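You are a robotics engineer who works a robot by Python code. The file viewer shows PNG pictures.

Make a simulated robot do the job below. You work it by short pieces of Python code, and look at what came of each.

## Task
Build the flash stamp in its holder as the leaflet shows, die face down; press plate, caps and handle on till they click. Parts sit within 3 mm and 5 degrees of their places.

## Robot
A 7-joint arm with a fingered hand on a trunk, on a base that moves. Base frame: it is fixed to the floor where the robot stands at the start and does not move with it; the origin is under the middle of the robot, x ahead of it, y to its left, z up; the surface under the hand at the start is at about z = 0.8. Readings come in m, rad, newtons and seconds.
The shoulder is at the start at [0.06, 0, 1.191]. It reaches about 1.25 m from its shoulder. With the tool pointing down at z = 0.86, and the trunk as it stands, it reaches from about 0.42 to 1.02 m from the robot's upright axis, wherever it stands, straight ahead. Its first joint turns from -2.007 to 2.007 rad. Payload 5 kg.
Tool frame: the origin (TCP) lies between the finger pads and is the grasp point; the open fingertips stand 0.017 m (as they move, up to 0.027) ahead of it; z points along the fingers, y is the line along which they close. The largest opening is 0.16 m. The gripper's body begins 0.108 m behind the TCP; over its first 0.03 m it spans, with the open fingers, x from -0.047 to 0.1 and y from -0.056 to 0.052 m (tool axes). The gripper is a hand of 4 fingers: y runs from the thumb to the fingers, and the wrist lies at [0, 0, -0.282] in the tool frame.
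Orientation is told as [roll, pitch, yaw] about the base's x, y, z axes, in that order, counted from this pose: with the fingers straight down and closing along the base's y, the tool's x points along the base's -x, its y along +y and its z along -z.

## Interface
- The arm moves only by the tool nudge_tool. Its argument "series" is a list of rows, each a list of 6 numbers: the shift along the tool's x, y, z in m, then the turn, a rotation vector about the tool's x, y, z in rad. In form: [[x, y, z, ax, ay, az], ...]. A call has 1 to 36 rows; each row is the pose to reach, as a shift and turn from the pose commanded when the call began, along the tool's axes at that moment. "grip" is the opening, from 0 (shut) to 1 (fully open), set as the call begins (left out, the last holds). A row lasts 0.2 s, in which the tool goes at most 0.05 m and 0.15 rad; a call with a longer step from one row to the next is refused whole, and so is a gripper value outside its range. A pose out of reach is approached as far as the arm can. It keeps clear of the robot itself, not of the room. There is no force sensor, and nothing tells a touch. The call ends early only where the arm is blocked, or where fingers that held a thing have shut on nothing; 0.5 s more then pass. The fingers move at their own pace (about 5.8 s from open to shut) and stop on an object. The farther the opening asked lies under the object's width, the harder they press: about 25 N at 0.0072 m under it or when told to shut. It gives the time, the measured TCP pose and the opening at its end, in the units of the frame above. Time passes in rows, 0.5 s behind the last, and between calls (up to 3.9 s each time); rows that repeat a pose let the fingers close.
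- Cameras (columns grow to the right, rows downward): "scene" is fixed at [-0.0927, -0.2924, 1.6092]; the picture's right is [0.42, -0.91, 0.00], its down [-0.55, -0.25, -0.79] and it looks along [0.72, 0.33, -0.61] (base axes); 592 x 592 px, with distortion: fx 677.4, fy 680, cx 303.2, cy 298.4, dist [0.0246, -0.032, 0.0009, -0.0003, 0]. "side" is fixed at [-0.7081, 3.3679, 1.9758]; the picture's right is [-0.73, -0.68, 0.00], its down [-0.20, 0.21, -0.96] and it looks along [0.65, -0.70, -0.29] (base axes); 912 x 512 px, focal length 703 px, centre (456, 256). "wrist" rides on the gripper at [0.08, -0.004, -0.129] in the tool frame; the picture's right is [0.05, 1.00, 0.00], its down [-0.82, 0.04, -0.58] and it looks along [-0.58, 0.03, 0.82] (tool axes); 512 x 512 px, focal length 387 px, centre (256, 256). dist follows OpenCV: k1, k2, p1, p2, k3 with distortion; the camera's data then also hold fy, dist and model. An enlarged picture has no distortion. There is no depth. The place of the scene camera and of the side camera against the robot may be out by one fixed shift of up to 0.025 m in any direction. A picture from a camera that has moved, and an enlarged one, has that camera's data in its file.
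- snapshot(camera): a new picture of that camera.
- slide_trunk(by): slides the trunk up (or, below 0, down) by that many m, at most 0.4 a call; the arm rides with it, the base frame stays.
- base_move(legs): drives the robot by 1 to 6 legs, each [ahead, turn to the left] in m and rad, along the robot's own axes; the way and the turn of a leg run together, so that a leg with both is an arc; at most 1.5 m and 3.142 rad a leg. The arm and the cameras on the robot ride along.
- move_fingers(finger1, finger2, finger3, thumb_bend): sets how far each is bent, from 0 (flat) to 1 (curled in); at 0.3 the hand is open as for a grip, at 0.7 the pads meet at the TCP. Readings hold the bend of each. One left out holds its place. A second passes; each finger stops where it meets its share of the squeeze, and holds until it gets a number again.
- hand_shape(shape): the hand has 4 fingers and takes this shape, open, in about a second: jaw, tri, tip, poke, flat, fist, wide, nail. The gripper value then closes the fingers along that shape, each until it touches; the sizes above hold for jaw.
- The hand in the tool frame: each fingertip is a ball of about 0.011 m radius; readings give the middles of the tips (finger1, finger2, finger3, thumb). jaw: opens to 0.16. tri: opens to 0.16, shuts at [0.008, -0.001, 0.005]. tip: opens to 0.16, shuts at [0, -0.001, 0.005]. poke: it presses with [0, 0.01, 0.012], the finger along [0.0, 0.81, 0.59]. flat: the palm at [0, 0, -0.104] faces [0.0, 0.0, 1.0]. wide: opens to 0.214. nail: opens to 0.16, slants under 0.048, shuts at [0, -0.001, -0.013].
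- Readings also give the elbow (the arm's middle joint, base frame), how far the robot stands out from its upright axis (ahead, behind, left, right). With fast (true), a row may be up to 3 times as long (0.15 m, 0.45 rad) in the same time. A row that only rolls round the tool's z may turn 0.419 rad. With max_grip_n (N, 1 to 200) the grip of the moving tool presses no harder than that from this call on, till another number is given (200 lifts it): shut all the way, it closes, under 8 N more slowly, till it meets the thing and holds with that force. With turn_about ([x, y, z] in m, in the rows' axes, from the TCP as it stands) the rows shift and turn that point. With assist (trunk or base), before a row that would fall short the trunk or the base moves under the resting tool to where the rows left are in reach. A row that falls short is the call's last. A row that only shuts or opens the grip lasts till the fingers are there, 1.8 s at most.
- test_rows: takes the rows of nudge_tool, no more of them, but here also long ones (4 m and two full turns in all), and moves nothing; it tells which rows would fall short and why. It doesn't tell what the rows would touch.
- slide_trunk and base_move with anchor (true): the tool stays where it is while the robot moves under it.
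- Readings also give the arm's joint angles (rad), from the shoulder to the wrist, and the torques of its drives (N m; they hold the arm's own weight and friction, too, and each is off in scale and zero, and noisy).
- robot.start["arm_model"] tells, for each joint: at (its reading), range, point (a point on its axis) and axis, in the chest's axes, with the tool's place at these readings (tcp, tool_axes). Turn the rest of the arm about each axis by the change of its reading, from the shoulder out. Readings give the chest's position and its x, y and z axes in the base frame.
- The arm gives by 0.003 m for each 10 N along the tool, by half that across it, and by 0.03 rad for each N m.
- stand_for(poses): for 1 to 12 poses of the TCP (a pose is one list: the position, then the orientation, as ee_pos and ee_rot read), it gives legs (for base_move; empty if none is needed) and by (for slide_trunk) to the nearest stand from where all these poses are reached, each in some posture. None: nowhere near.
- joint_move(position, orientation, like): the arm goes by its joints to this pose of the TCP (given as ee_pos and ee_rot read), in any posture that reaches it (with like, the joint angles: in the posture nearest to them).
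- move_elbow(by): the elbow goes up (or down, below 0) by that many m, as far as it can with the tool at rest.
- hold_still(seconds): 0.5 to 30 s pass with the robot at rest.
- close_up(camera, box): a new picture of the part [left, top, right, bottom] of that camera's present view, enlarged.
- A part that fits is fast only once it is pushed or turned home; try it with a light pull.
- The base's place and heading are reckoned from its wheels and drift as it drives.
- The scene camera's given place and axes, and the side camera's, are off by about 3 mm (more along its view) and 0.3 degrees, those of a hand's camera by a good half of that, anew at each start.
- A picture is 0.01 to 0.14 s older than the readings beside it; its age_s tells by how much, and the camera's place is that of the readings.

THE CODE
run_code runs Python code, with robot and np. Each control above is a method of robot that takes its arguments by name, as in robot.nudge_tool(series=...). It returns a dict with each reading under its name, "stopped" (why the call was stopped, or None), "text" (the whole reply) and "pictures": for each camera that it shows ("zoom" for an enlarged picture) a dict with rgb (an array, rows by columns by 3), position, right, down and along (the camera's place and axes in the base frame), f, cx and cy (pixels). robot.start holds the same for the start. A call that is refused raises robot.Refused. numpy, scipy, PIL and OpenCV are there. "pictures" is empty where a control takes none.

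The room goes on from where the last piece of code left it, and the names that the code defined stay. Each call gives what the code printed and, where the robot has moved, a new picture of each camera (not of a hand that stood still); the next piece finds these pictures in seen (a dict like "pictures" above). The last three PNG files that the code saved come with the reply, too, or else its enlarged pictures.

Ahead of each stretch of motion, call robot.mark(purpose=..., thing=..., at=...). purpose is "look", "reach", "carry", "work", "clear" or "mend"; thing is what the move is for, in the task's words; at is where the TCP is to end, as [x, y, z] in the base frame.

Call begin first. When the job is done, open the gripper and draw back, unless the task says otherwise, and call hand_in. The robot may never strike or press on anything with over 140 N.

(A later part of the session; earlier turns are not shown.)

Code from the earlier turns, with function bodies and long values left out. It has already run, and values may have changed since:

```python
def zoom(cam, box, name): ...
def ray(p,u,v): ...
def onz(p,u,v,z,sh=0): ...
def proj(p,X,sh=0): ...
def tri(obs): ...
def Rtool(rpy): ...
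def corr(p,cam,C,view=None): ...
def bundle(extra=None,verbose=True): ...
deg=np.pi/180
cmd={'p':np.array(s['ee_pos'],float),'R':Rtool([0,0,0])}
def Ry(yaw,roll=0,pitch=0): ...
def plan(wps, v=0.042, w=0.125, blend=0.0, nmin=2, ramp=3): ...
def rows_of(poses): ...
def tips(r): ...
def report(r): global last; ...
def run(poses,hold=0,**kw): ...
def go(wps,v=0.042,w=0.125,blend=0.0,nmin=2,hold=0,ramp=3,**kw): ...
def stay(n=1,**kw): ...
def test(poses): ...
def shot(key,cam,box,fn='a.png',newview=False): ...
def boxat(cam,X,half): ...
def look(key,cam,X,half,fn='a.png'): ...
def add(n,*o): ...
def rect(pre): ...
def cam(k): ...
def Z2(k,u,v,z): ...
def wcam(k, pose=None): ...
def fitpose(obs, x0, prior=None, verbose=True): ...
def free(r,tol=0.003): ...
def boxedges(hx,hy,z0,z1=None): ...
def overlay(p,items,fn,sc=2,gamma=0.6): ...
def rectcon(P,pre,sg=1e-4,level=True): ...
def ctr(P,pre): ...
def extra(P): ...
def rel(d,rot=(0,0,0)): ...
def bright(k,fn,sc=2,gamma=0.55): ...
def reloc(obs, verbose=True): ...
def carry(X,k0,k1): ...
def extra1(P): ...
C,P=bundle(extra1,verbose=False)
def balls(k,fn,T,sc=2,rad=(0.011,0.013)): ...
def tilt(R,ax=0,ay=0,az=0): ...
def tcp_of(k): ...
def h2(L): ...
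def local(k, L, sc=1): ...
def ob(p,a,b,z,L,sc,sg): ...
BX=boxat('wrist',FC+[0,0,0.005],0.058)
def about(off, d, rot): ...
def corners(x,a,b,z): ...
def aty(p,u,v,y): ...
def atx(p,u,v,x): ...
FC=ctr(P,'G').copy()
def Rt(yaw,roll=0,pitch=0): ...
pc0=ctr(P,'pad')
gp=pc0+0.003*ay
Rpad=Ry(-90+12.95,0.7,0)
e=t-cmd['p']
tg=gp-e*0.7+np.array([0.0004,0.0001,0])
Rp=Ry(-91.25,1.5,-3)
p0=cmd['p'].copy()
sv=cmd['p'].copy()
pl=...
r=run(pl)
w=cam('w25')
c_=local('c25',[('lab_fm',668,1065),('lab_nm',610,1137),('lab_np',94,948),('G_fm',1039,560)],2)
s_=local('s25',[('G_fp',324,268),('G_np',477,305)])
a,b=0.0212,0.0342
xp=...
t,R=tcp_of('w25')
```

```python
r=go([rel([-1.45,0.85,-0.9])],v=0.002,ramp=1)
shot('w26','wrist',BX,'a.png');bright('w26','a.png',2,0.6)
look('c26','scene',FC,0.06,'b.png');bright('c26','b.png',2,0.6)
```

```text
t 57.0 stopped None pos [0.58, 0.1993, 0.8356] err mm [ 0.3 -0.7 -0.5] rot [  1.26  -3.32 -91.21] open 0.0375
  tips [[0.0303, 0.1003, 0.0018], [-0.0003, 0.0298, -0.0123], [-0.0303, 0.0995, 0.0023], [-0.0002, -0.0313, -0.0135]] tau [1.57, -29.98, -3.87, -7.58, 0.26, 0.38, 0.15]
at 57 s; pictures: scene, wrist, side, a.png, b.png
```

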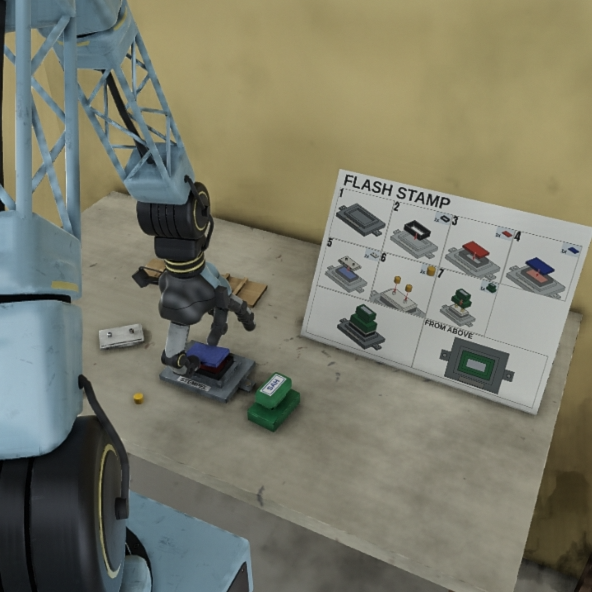

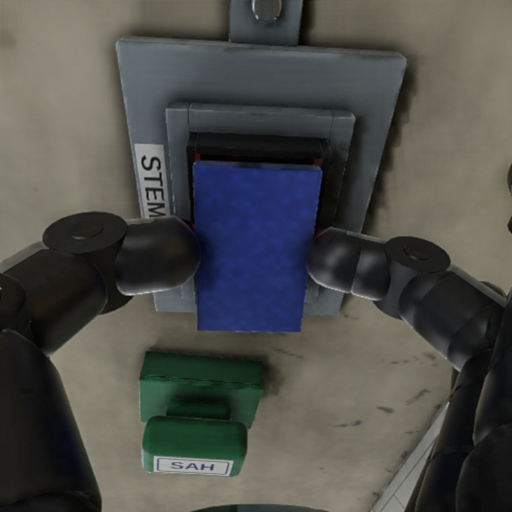

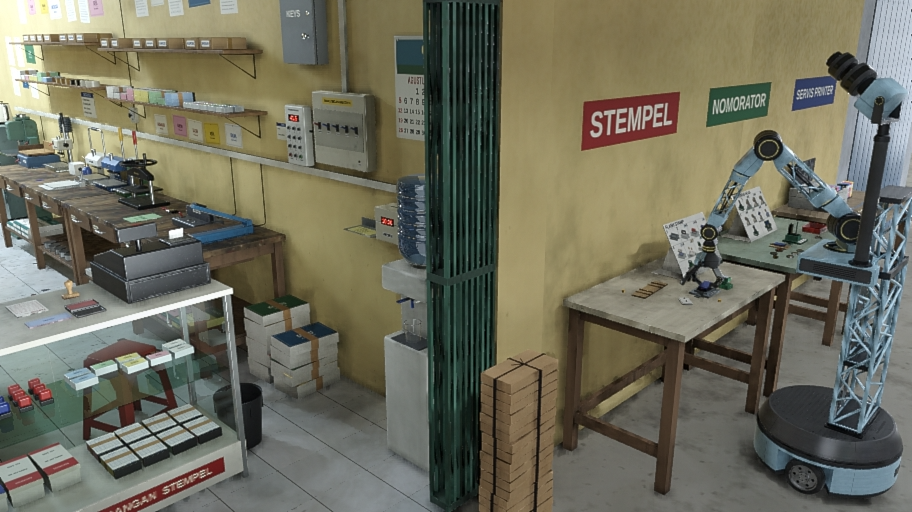

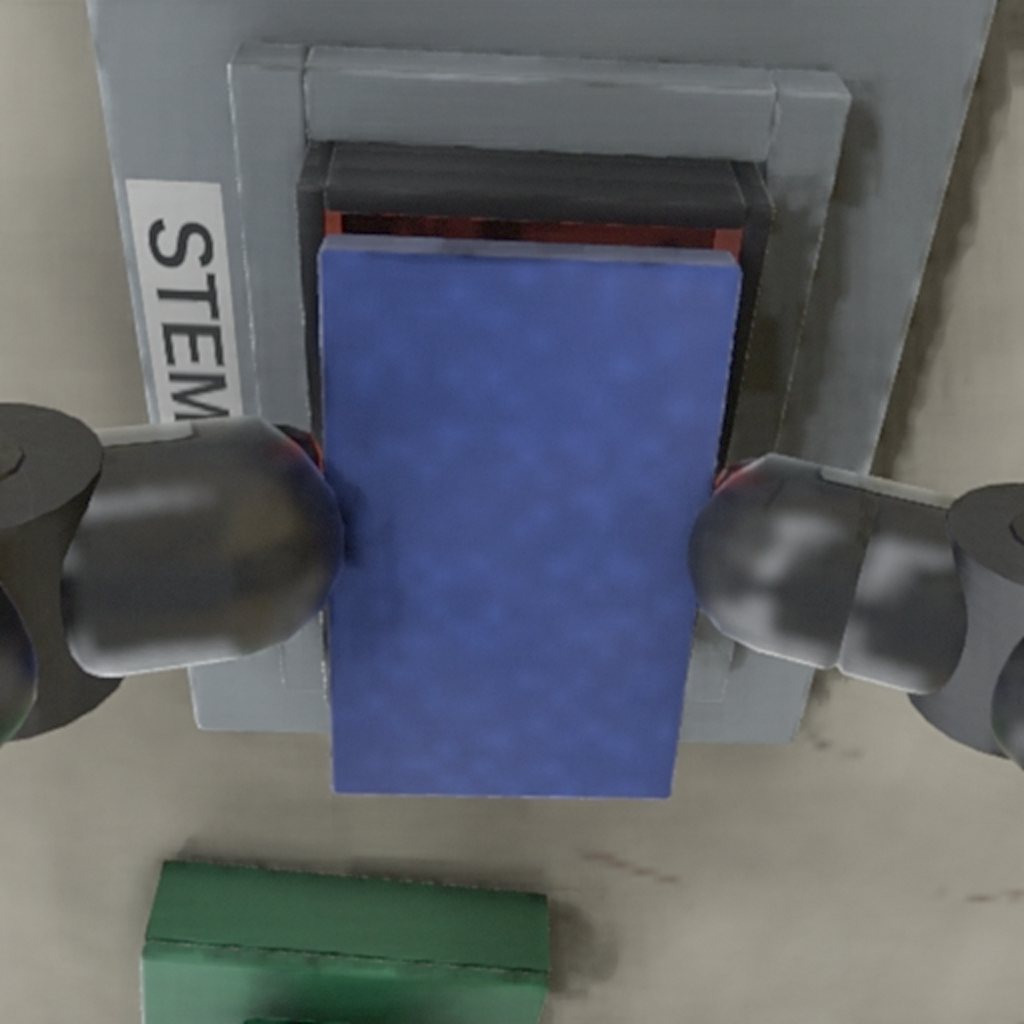

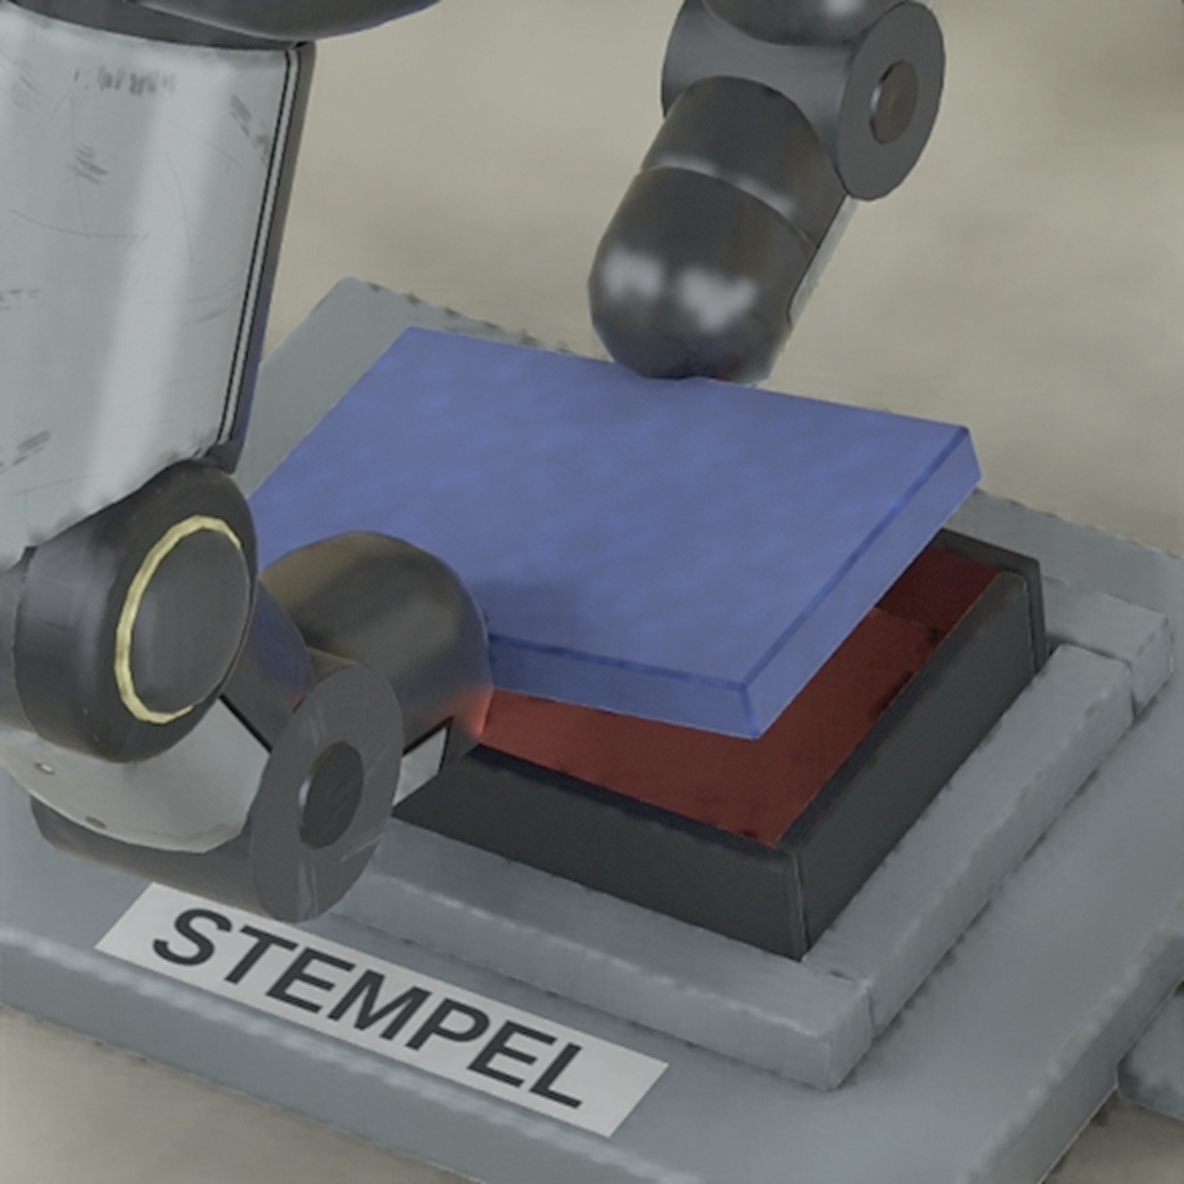

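```python
r=run([rel([0.38,0.05,-0.5]),rel([0.38,0.05,-2.3]),rel([0.38,0.05,-4.5])])
shot('w27','wrist',BX,'a.png');bright('w27','a.png',2,0.6)
look('c27','scene',FC,0.06,'b.png');bright('c27','b.png',2,0.6)
```

```text
t 58.0 stopped None pos [0.5799, 0.2, 0.8313] err mm [-0.2 -0.1 -0.3] rot [  1.26  -3.32 -91.21] open 0.0375
  tips [[0.0303, 0.1003, 0.0018], [-0.0003, 0.0298, -0.0123], [-0.0303, 0.0995, 0.0023], [-0.0004, -0.0326, -0.0135]] tau [2.3, -28.9, -3.45, -8.26, 0.32, 0.4, 0.14]
at 58 s; pictures: scene, wrist, side, a.png, b.png
```

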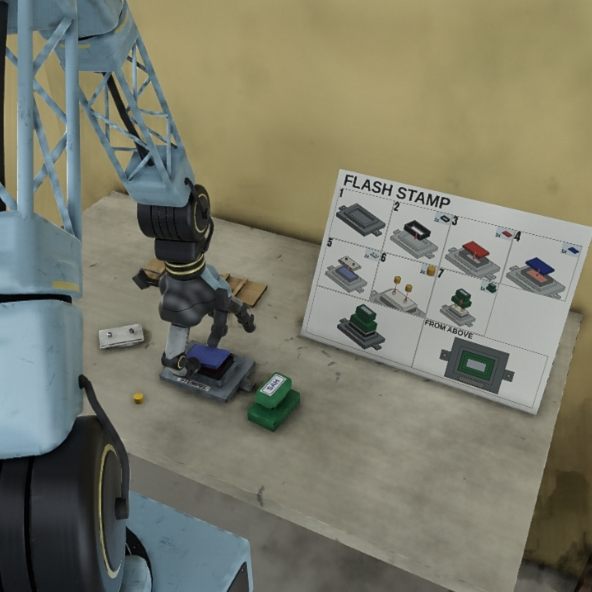

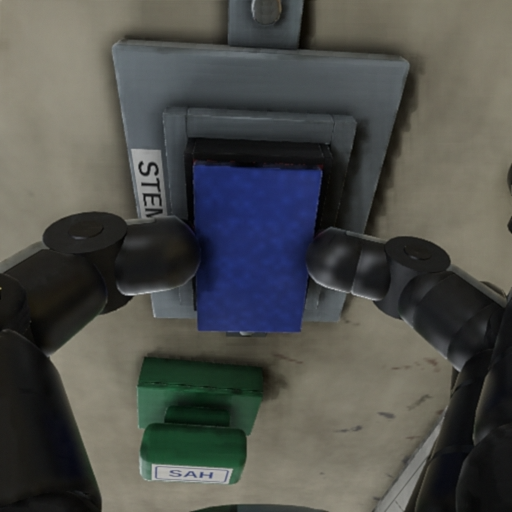

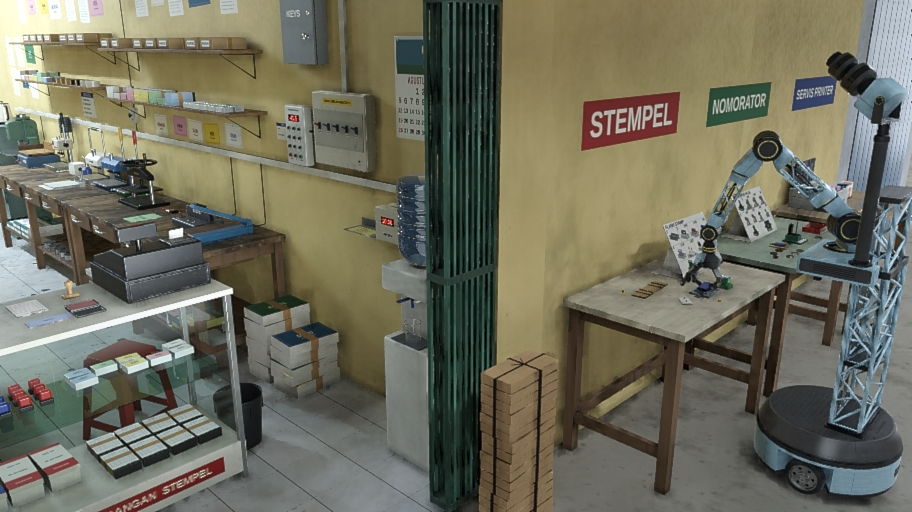

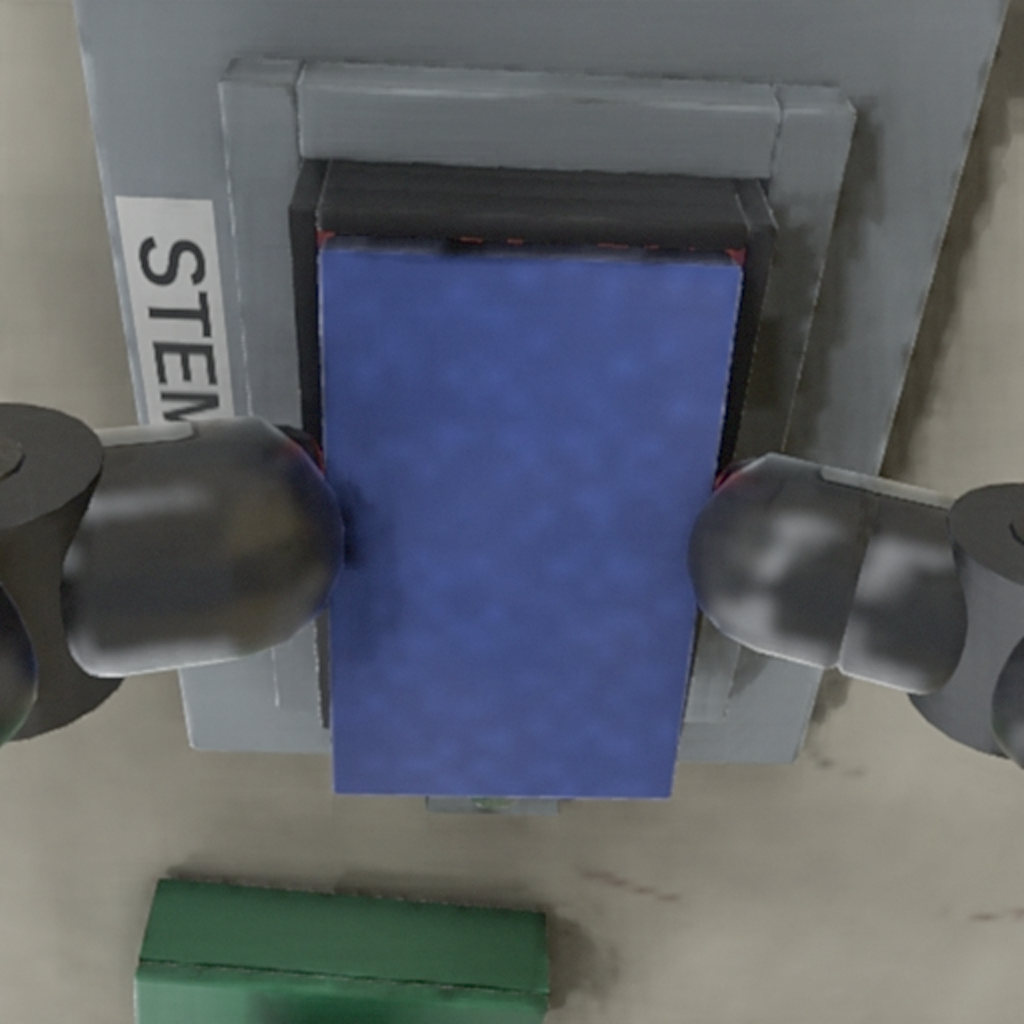

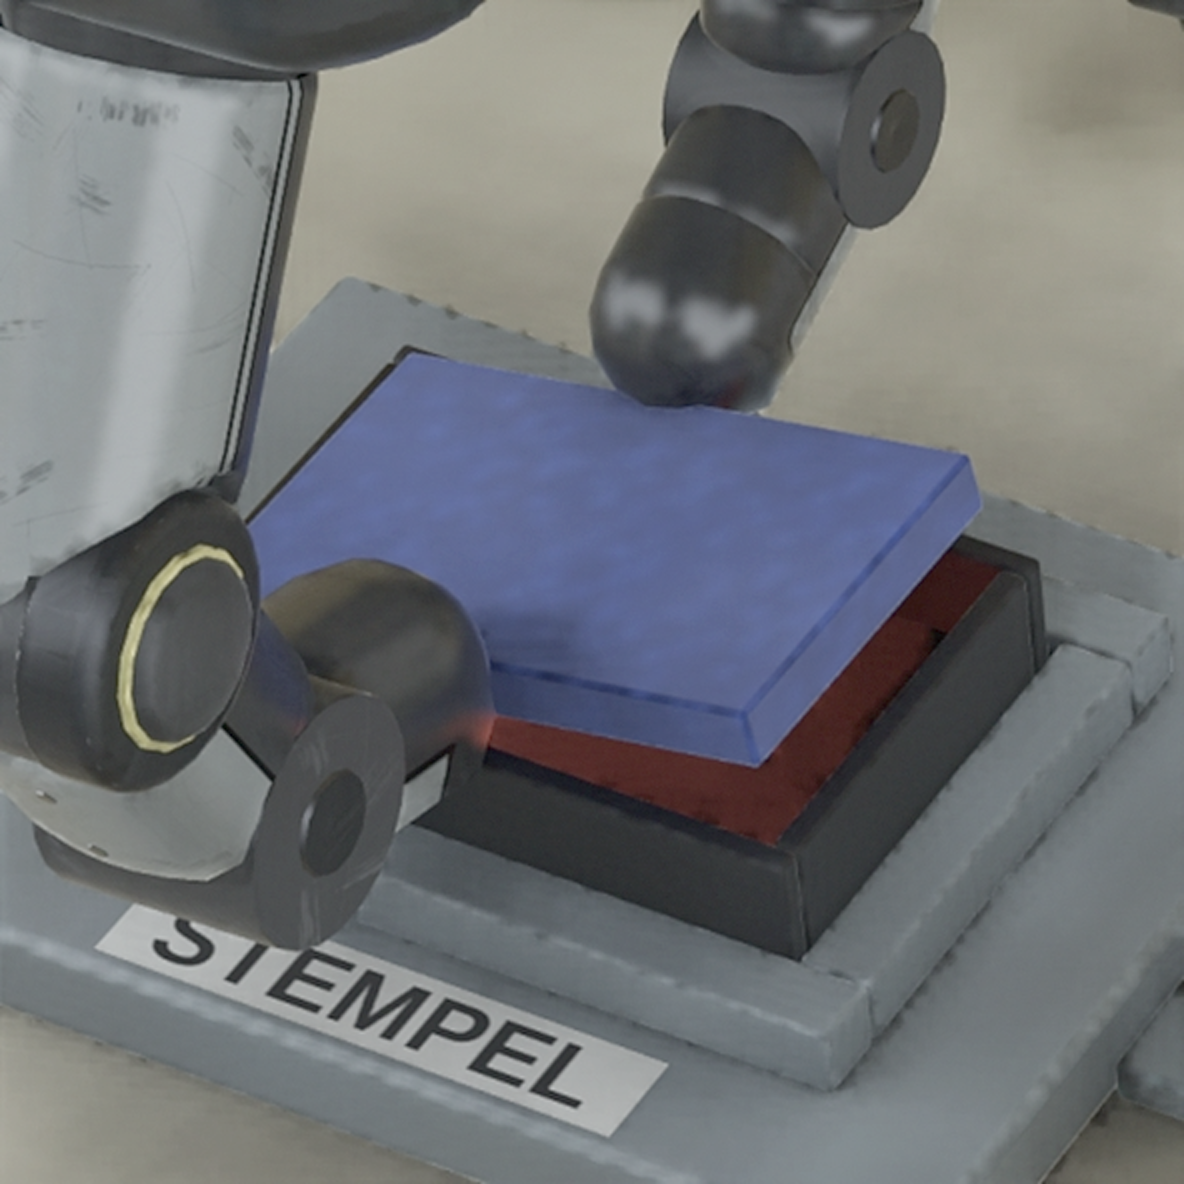

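```python
robot.mark(purpose='clear',thing='ink pad (blue)',at=[0.580,0.200,0.87])
r=run([rel([0,0.2,0])]*2,grip=0.305)
shot('w28','wrist',BX,'a.png');bright('w28','a.png',2,0.6)
look('c28','scene',FC,0.06,'b.png');bright('c28','b.png',2,0.6)
look('s28p','side',[0.59,0.3815,0.81],0.06,'c.png');bright('s28p','c.png',2,0.8)
```

```text
t 59.7 stopped None pos [0.5801, 0.2001, 0.8311] err mm [-0.  -0.2 -0.5] rot [  1.26  -3.32 -91.21] open 0.0486
  tips [[0.0296, 0.1186, -0.0089], [-0.0001, 0.0352, -0.0118], [-0.0306, 0.1226, -0.0137], [0.0002, -0.037, -0.0136]] tau [1.83, -29.55, -3.73, -8.1, 0.27, 0.5, 0.13]
at 60 s; pictures: scene, wrist, side, a.png, b.png, c.png
```

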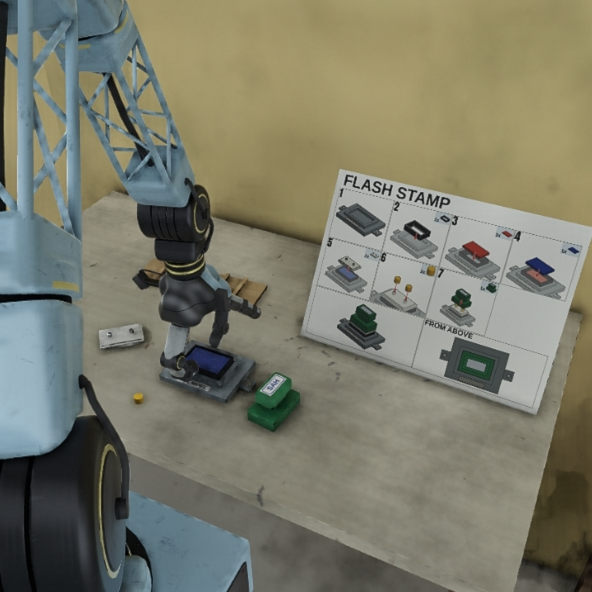

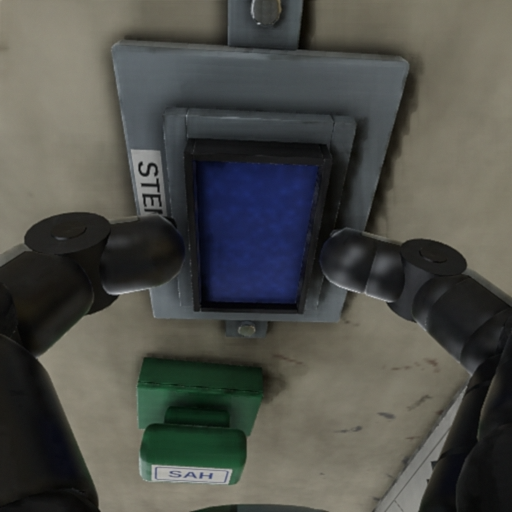

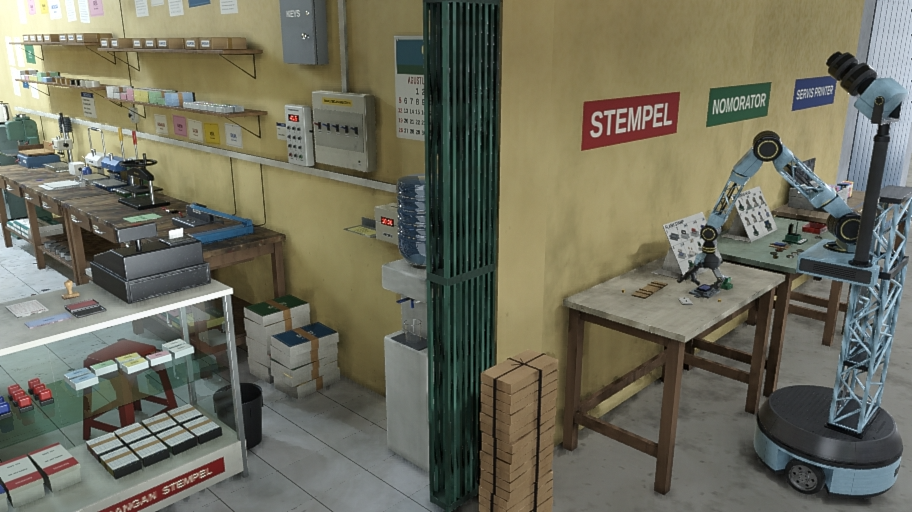

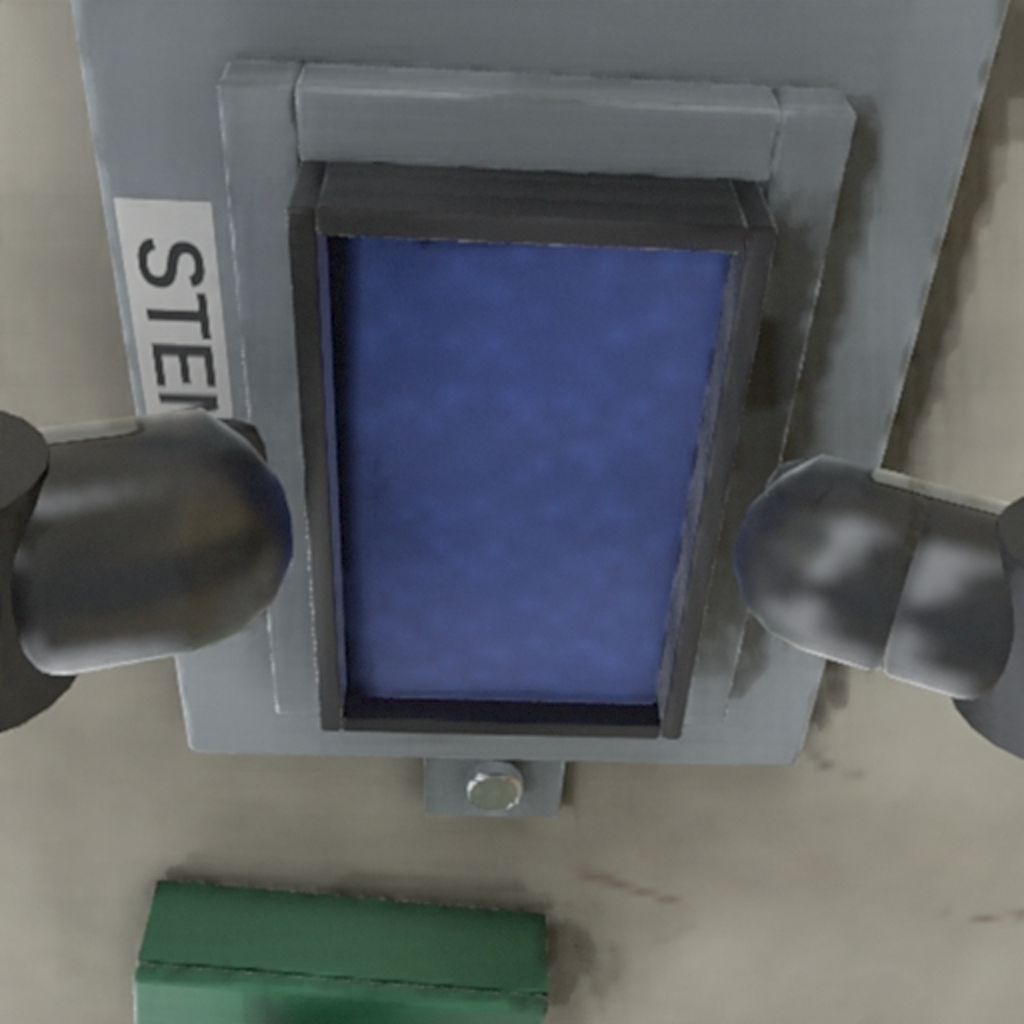

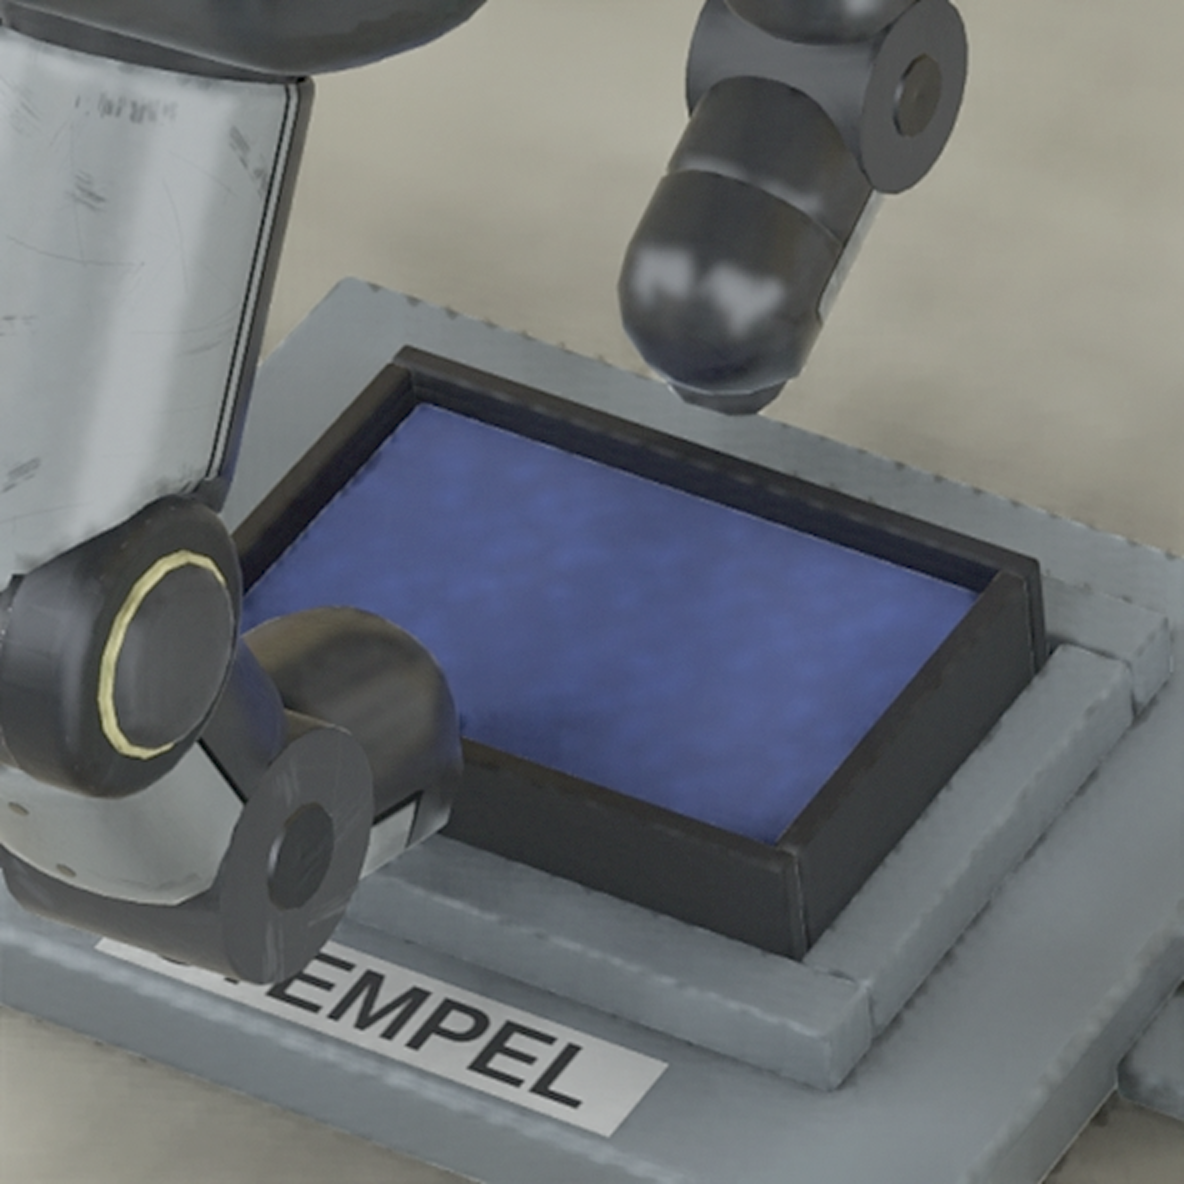

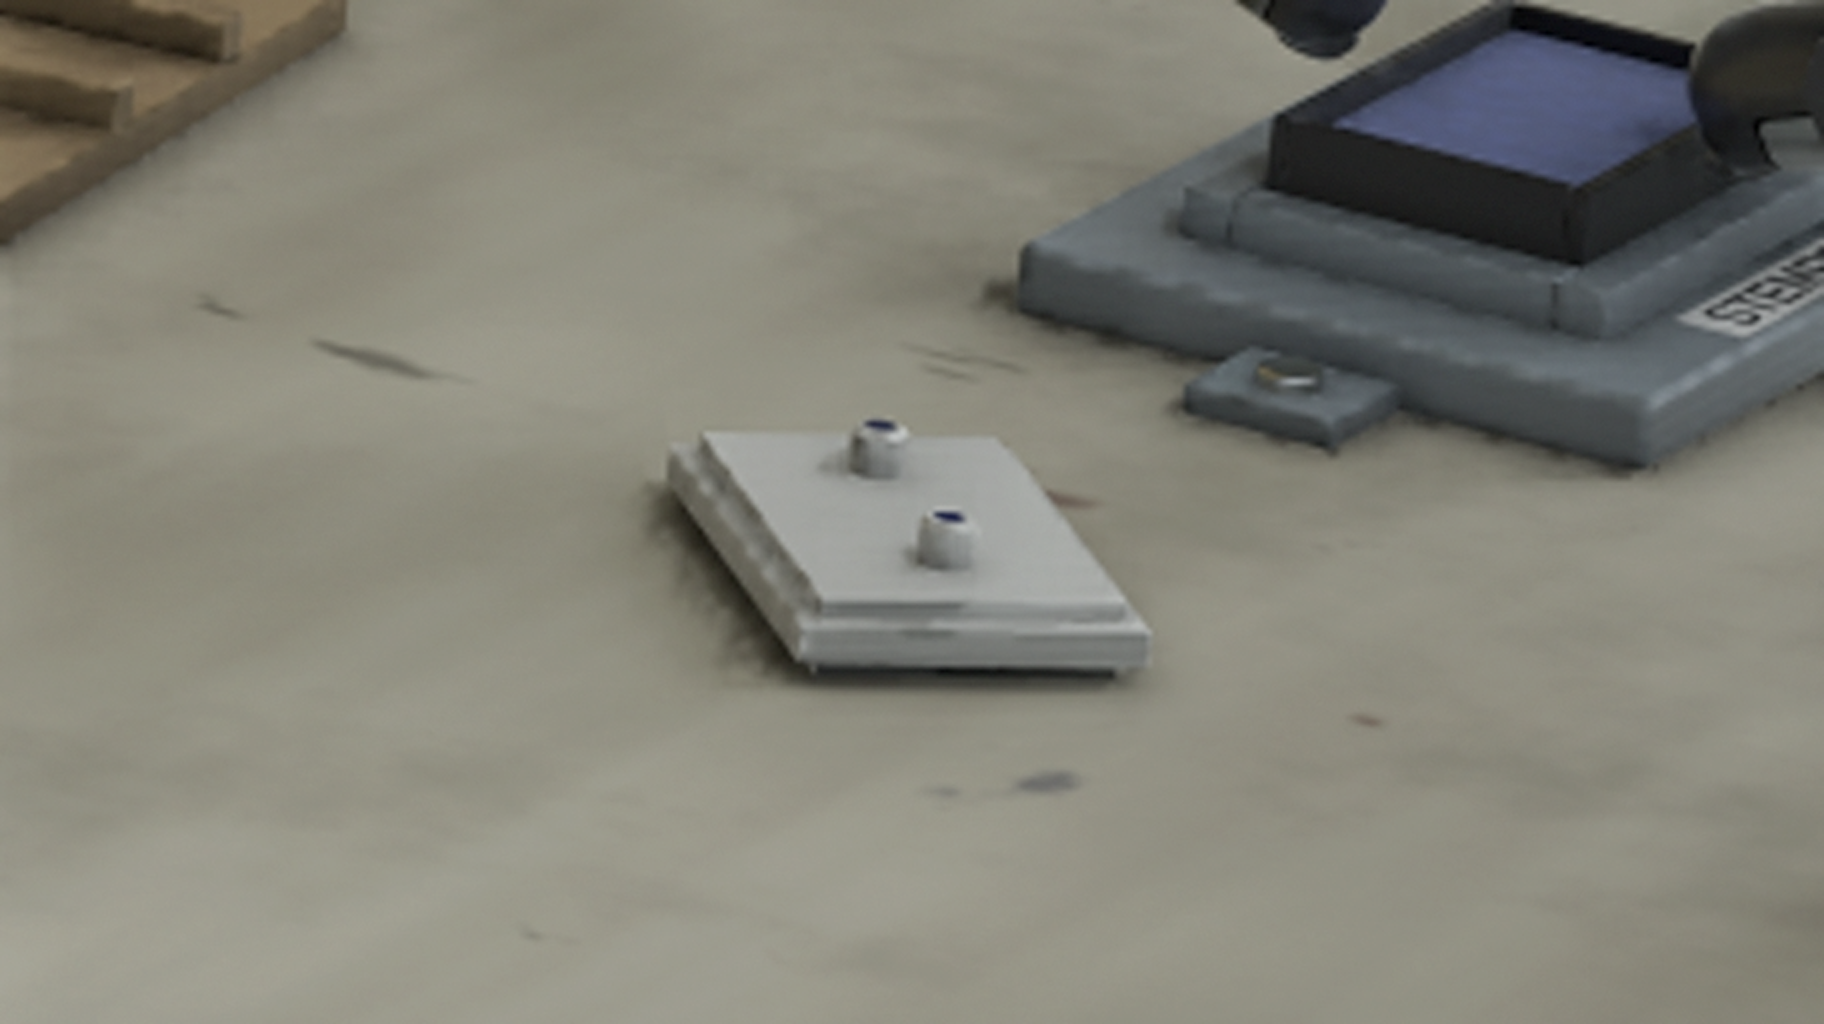

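```python
reloc(h2([('w28','lab_np',114,198),('w28','lab_fp',211,202),('w28','in_np',301,159),('w28','in_fp',770,181),('w28','boltR',494,792),('w28','hdb_np',157,882)]))
for n,u,v in [('G_np',288,208),('G_fp',777,231),('G_fm',680,739),('G_nm',322,729)]: P[n]=Z2('w28',u/2,v/2,0.8318)
rect('G');FC=ctr(P,'G').copy()
c_=cam('c28');print('pad',aty(cam('w28'),352/2,697/2,0.1628),aty(cam('w28'),655/2,705/2,0.1619),atx(c_,422/2,402/2,0.6015),atx(c_,980/2,594/2,0.600))
w,c_,s_=cam('wplate'),cam('plate2'),cam('s28p')
L={'sA':((310,106),(95,378),(1124,600)),'sB':((437,253),(85,229),(820,600)),'sC':((199,422),(469,164),(702,432)),'sD':((69,288),(487,311),(996,436)),
'fA':((315,77),(79,408),(1150,630)),'fB':((460,251),(67,233),(803,630)),'fC':((201,433),(487,162),(668,446)),'fD':((49,278),(513,331),None),
'bA':((315,68),(83,431),(1148,667)),'nA':((316,237),(170,256),(948,516)),'nB':((181,334),(385,219),(880,425))}
PL={}
for n,(u1,u2,u3) in L.items():
    o=[ray(w,*u1),ray(c_,*u2)]+([ray(s_,u3[0]/2,u3[1]/2)] if u3 else [])
    PL[n],e=tri(o);print(n,PL[n],np.round(np.array(e)*1000,2))
for k in 'sf':
    A,B,Cc,Dd=[PL[k+x] for x in 'ABCD'];ex=(B-A+Cc-Dd)/2;ey=(A-Dd+B-Cc)/2
    print(k,(A+B+Cc+Dd)/4,np.linalg.norm(ex),np.linalg.norm(ey),np.arctan2(ex[1],ex[0])/deg,np.arctan2(-ey[0],ey[1])/deg)
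print('nip dist',np.linalg.norm(PL['nA']-PL['nB']),(PL['nA']+PL['nB'])/2)
o,d=ray(s_,1120/2,679/2);X=PL['sA'];tt=((X-o)[:2]@d[:2])/(d[:2]@d[:2]);print('plug bottom',o+d*tt)
```

```text
reloc [ 0.0004 -0.0005 -0.0011  0.0002 -0.0008 -0.0011] [ 0.4 -0.2  0.1 -0.2  0.1  0.7 -0.9 -0.1  2.4  0.8 -1.5 -1. ]
G centre [0.5794 0.1965 0.8318] size 0.0494 0.0752 yaw -1.59 -1.28 dz 0.0 0.0
pad [0.5579 0.1628 0.8287] [0.5997 0.1619 0.8289] [0.6015 0.23   0.8281] [0.6    0.1635 0.8282]
sA [0.5514 0.394  0.8124] [0.25 0.31 0.15]
sB [0.5841 0.4218 0.8117] [0.34 0.05 0.39]
sC [0.6285 0.3691 0.812 ] [0.13 0.24 0.15]
sD [0.5958 0.3417 0.8122] [0.32 0.44 0.16]
fA [0.5467 0.3947 0.809 ] [0.2  0.39 0.33]
fB [0.5844 0.4267 0.8087] [0.07 0.06 0.06]
fC [0.6335 0.3691 0.8087] [0.07 0.17 0.11]
fD [0.5957 0.3368 0.8087] [0.01 0.01]
bA [0.5465 0.3946 0.8036] [0.3  0.37 0.09]
nA [0.5777 0.3962 0.8193] [0.17 0.19 0.17]
nB [0.6022 0.3671 0.8194] [0.28 0.25 0.18]
s [0.59   0.3816 0.8121] 0.042747570675977176 0.06880494583388215 40.12660866581703 40.24857491828675
f [0.5901 0.3818 0.8088] 0.049587923002056354 0.07582374425735083 40.42901108618542 40.37396072974653
nip dist 0.038036346240752965 [0.59   0.3816 0.8194]
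plug bottom [0.5509 0.3938 0.8004]
at 60 s; pictures: none, as the robot has not moved
```

```python
pp=np.array([0.5901,0.3817,0.8026]);Rpl=Ry(-49.7,1.0,0)
robot.mark(purpose='reach',thing='plate',at=[0.5901,0.3817,0.801])
r=go([([0.5801,0.2003,0.864],Ry(-90,1.2,-2)),([0.589,0.365,0.862],Rpl),([pp[0],pp[1],0.85],Rpl),([pp[0],pp[1],0.826],Rpl)],v=0.035,blend=0.009,grip=0.325)
look('w29','wrist',[0.590,0.3817,0.812],0.06,'a.png');bright('w29','a.png',2,0.9)
```

```text
t 62.2 stopped None pos [0.59, 0.3827, 0.8262] err mm [-0.1  1.   0.2] rot [  1.09  -0.17 -49.9 ] open 0.0515
  tips [[0.0297, 0.1246, -0.0151], [0.0003, 0.0371, -0.0086], [-0.0297, 0.1243, -0.0151], [0.0003, -0.0396, -0.0108]] tau [2.68, -34.16, -0.88, -9.77, 0.37, 0.37, 0.14]
at 62 s; pictures: scene, wrist, side, a.png
```

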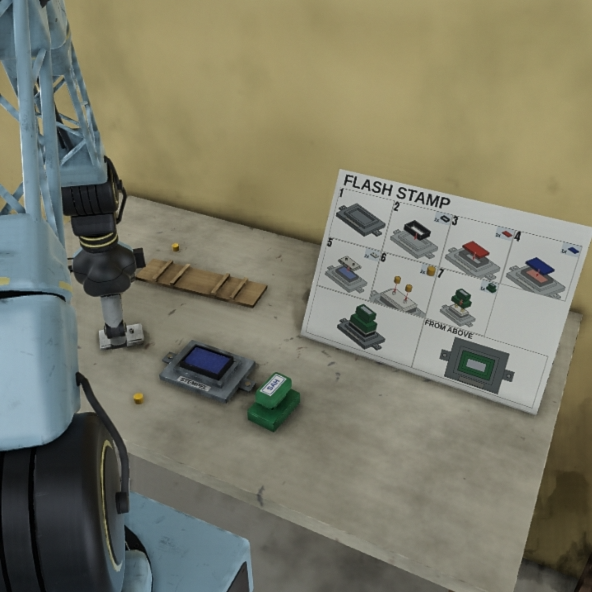

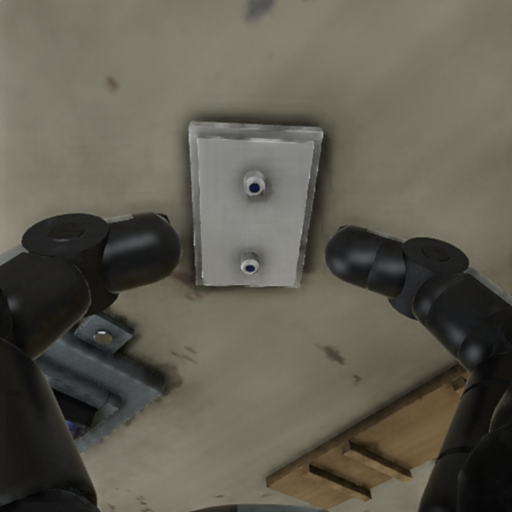

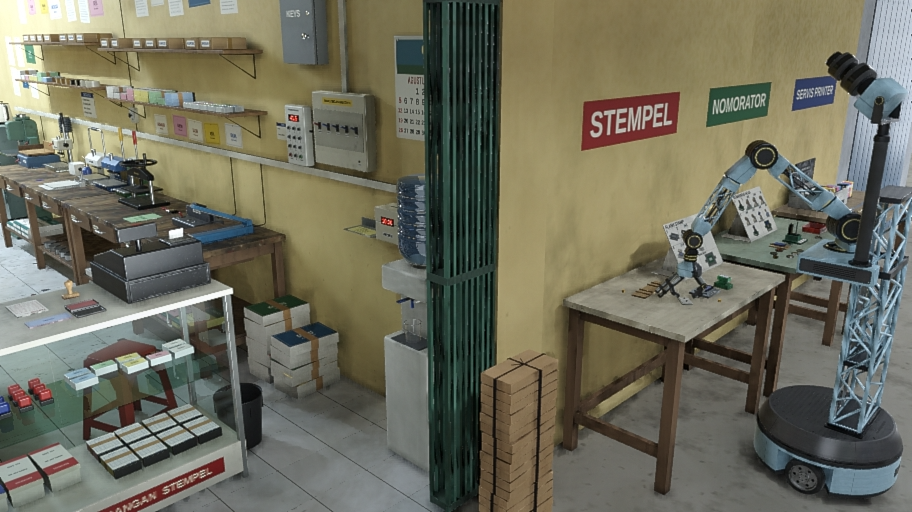

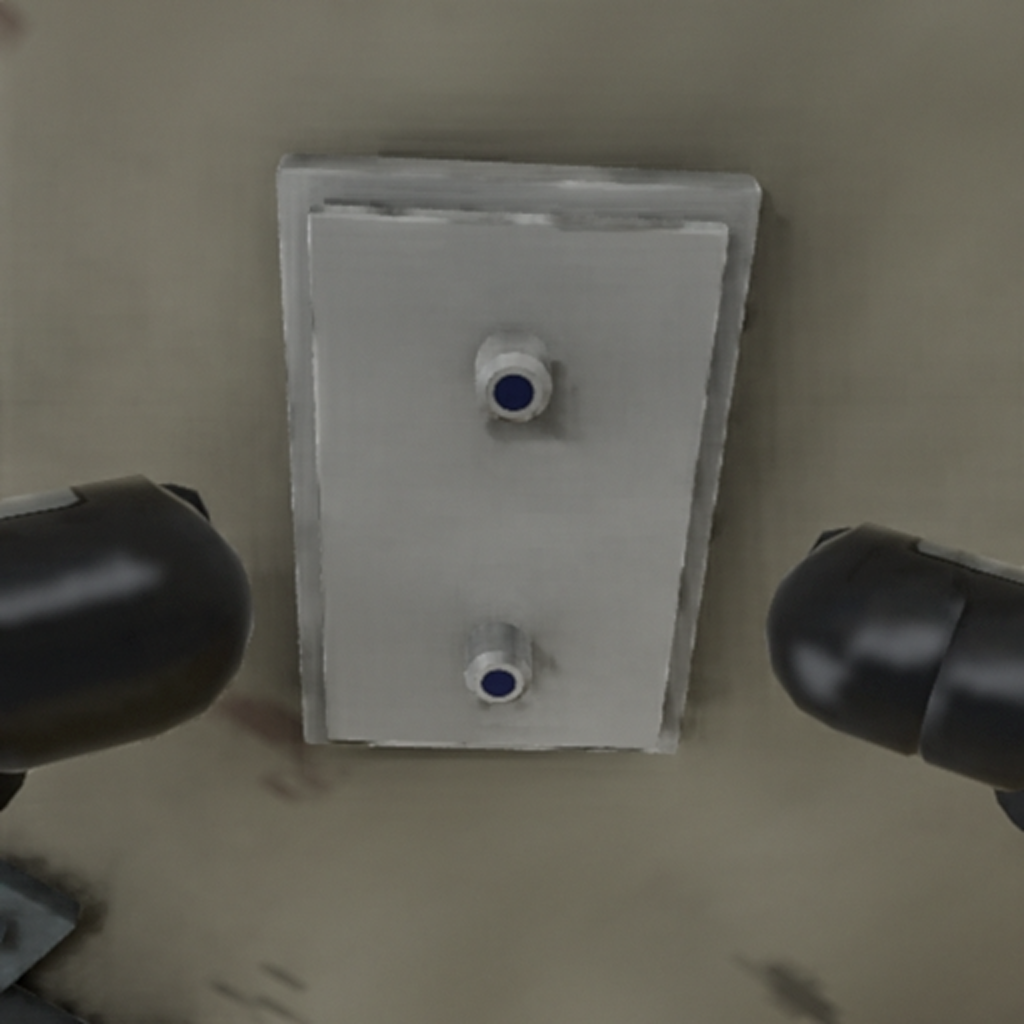

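```python
reloc(h2([('w29',PL['nA'],513.5,393),('w29',PL['nB'],498,684),('w29',PL['fA'],277,170),('w29',PL['fB'],763,190),('w29',PL['fC'],677,753),('w29',PL['fD'],303,744)]))
t,R=tcp_of('w29');e=t-cmd['p'];print('true-cmd',e*1000)
print('nipple dia',np.linalg.norm(Z2('w29',475/2,386/2,0.818)-Z2('w29',552/2,386/2,0.818)))
tg=pp-e*np.array([0.8,0.8,0.5])+0.0003*Rpl[:,1]
r=go([(tg,Rpl)],v=0.010,ramp=2)
look('w30','wrist',[0.590,0.3817,0.812],0.055,'a.png');bright('w30','a.png',2,0.8)
look('s30','side',[0.590,0.3817,0.812],0.08,'b.png');bright('s30','b.png',1,0.7)
```

```text
reloc [ 0.0008  0.0003 -0.0009  0.0003 -0.0002  0.0013] [-0.   0.6 -0.7  0.7  0.5 -0.6 -1.1 -0.4  0.1 -0.4  1.9  0.1]
true-cmd [-0.3298  1.9786  0.2251]
nipple dia 0.008062319465688661
t 63.2 stopped None pos [0.589, 0.3824, 0.8028] err mm [-1.6  2.1  0.3] rot [  1.15   0.   -49.96] open 0.0515
  tips [[0.0297, 0.1246, -0.0151], [0.0003, 0.0371, -0.0086], [-0.0297, 0.1243, -0.0151], [0.0003, -0.0396, -0.0108]] tau [1.23, -33.86, -1.49, -9.64, 0.26, 0.32, 0.15]
at 63 s; pictures: scene, wrist, side, a.png, b.png
```

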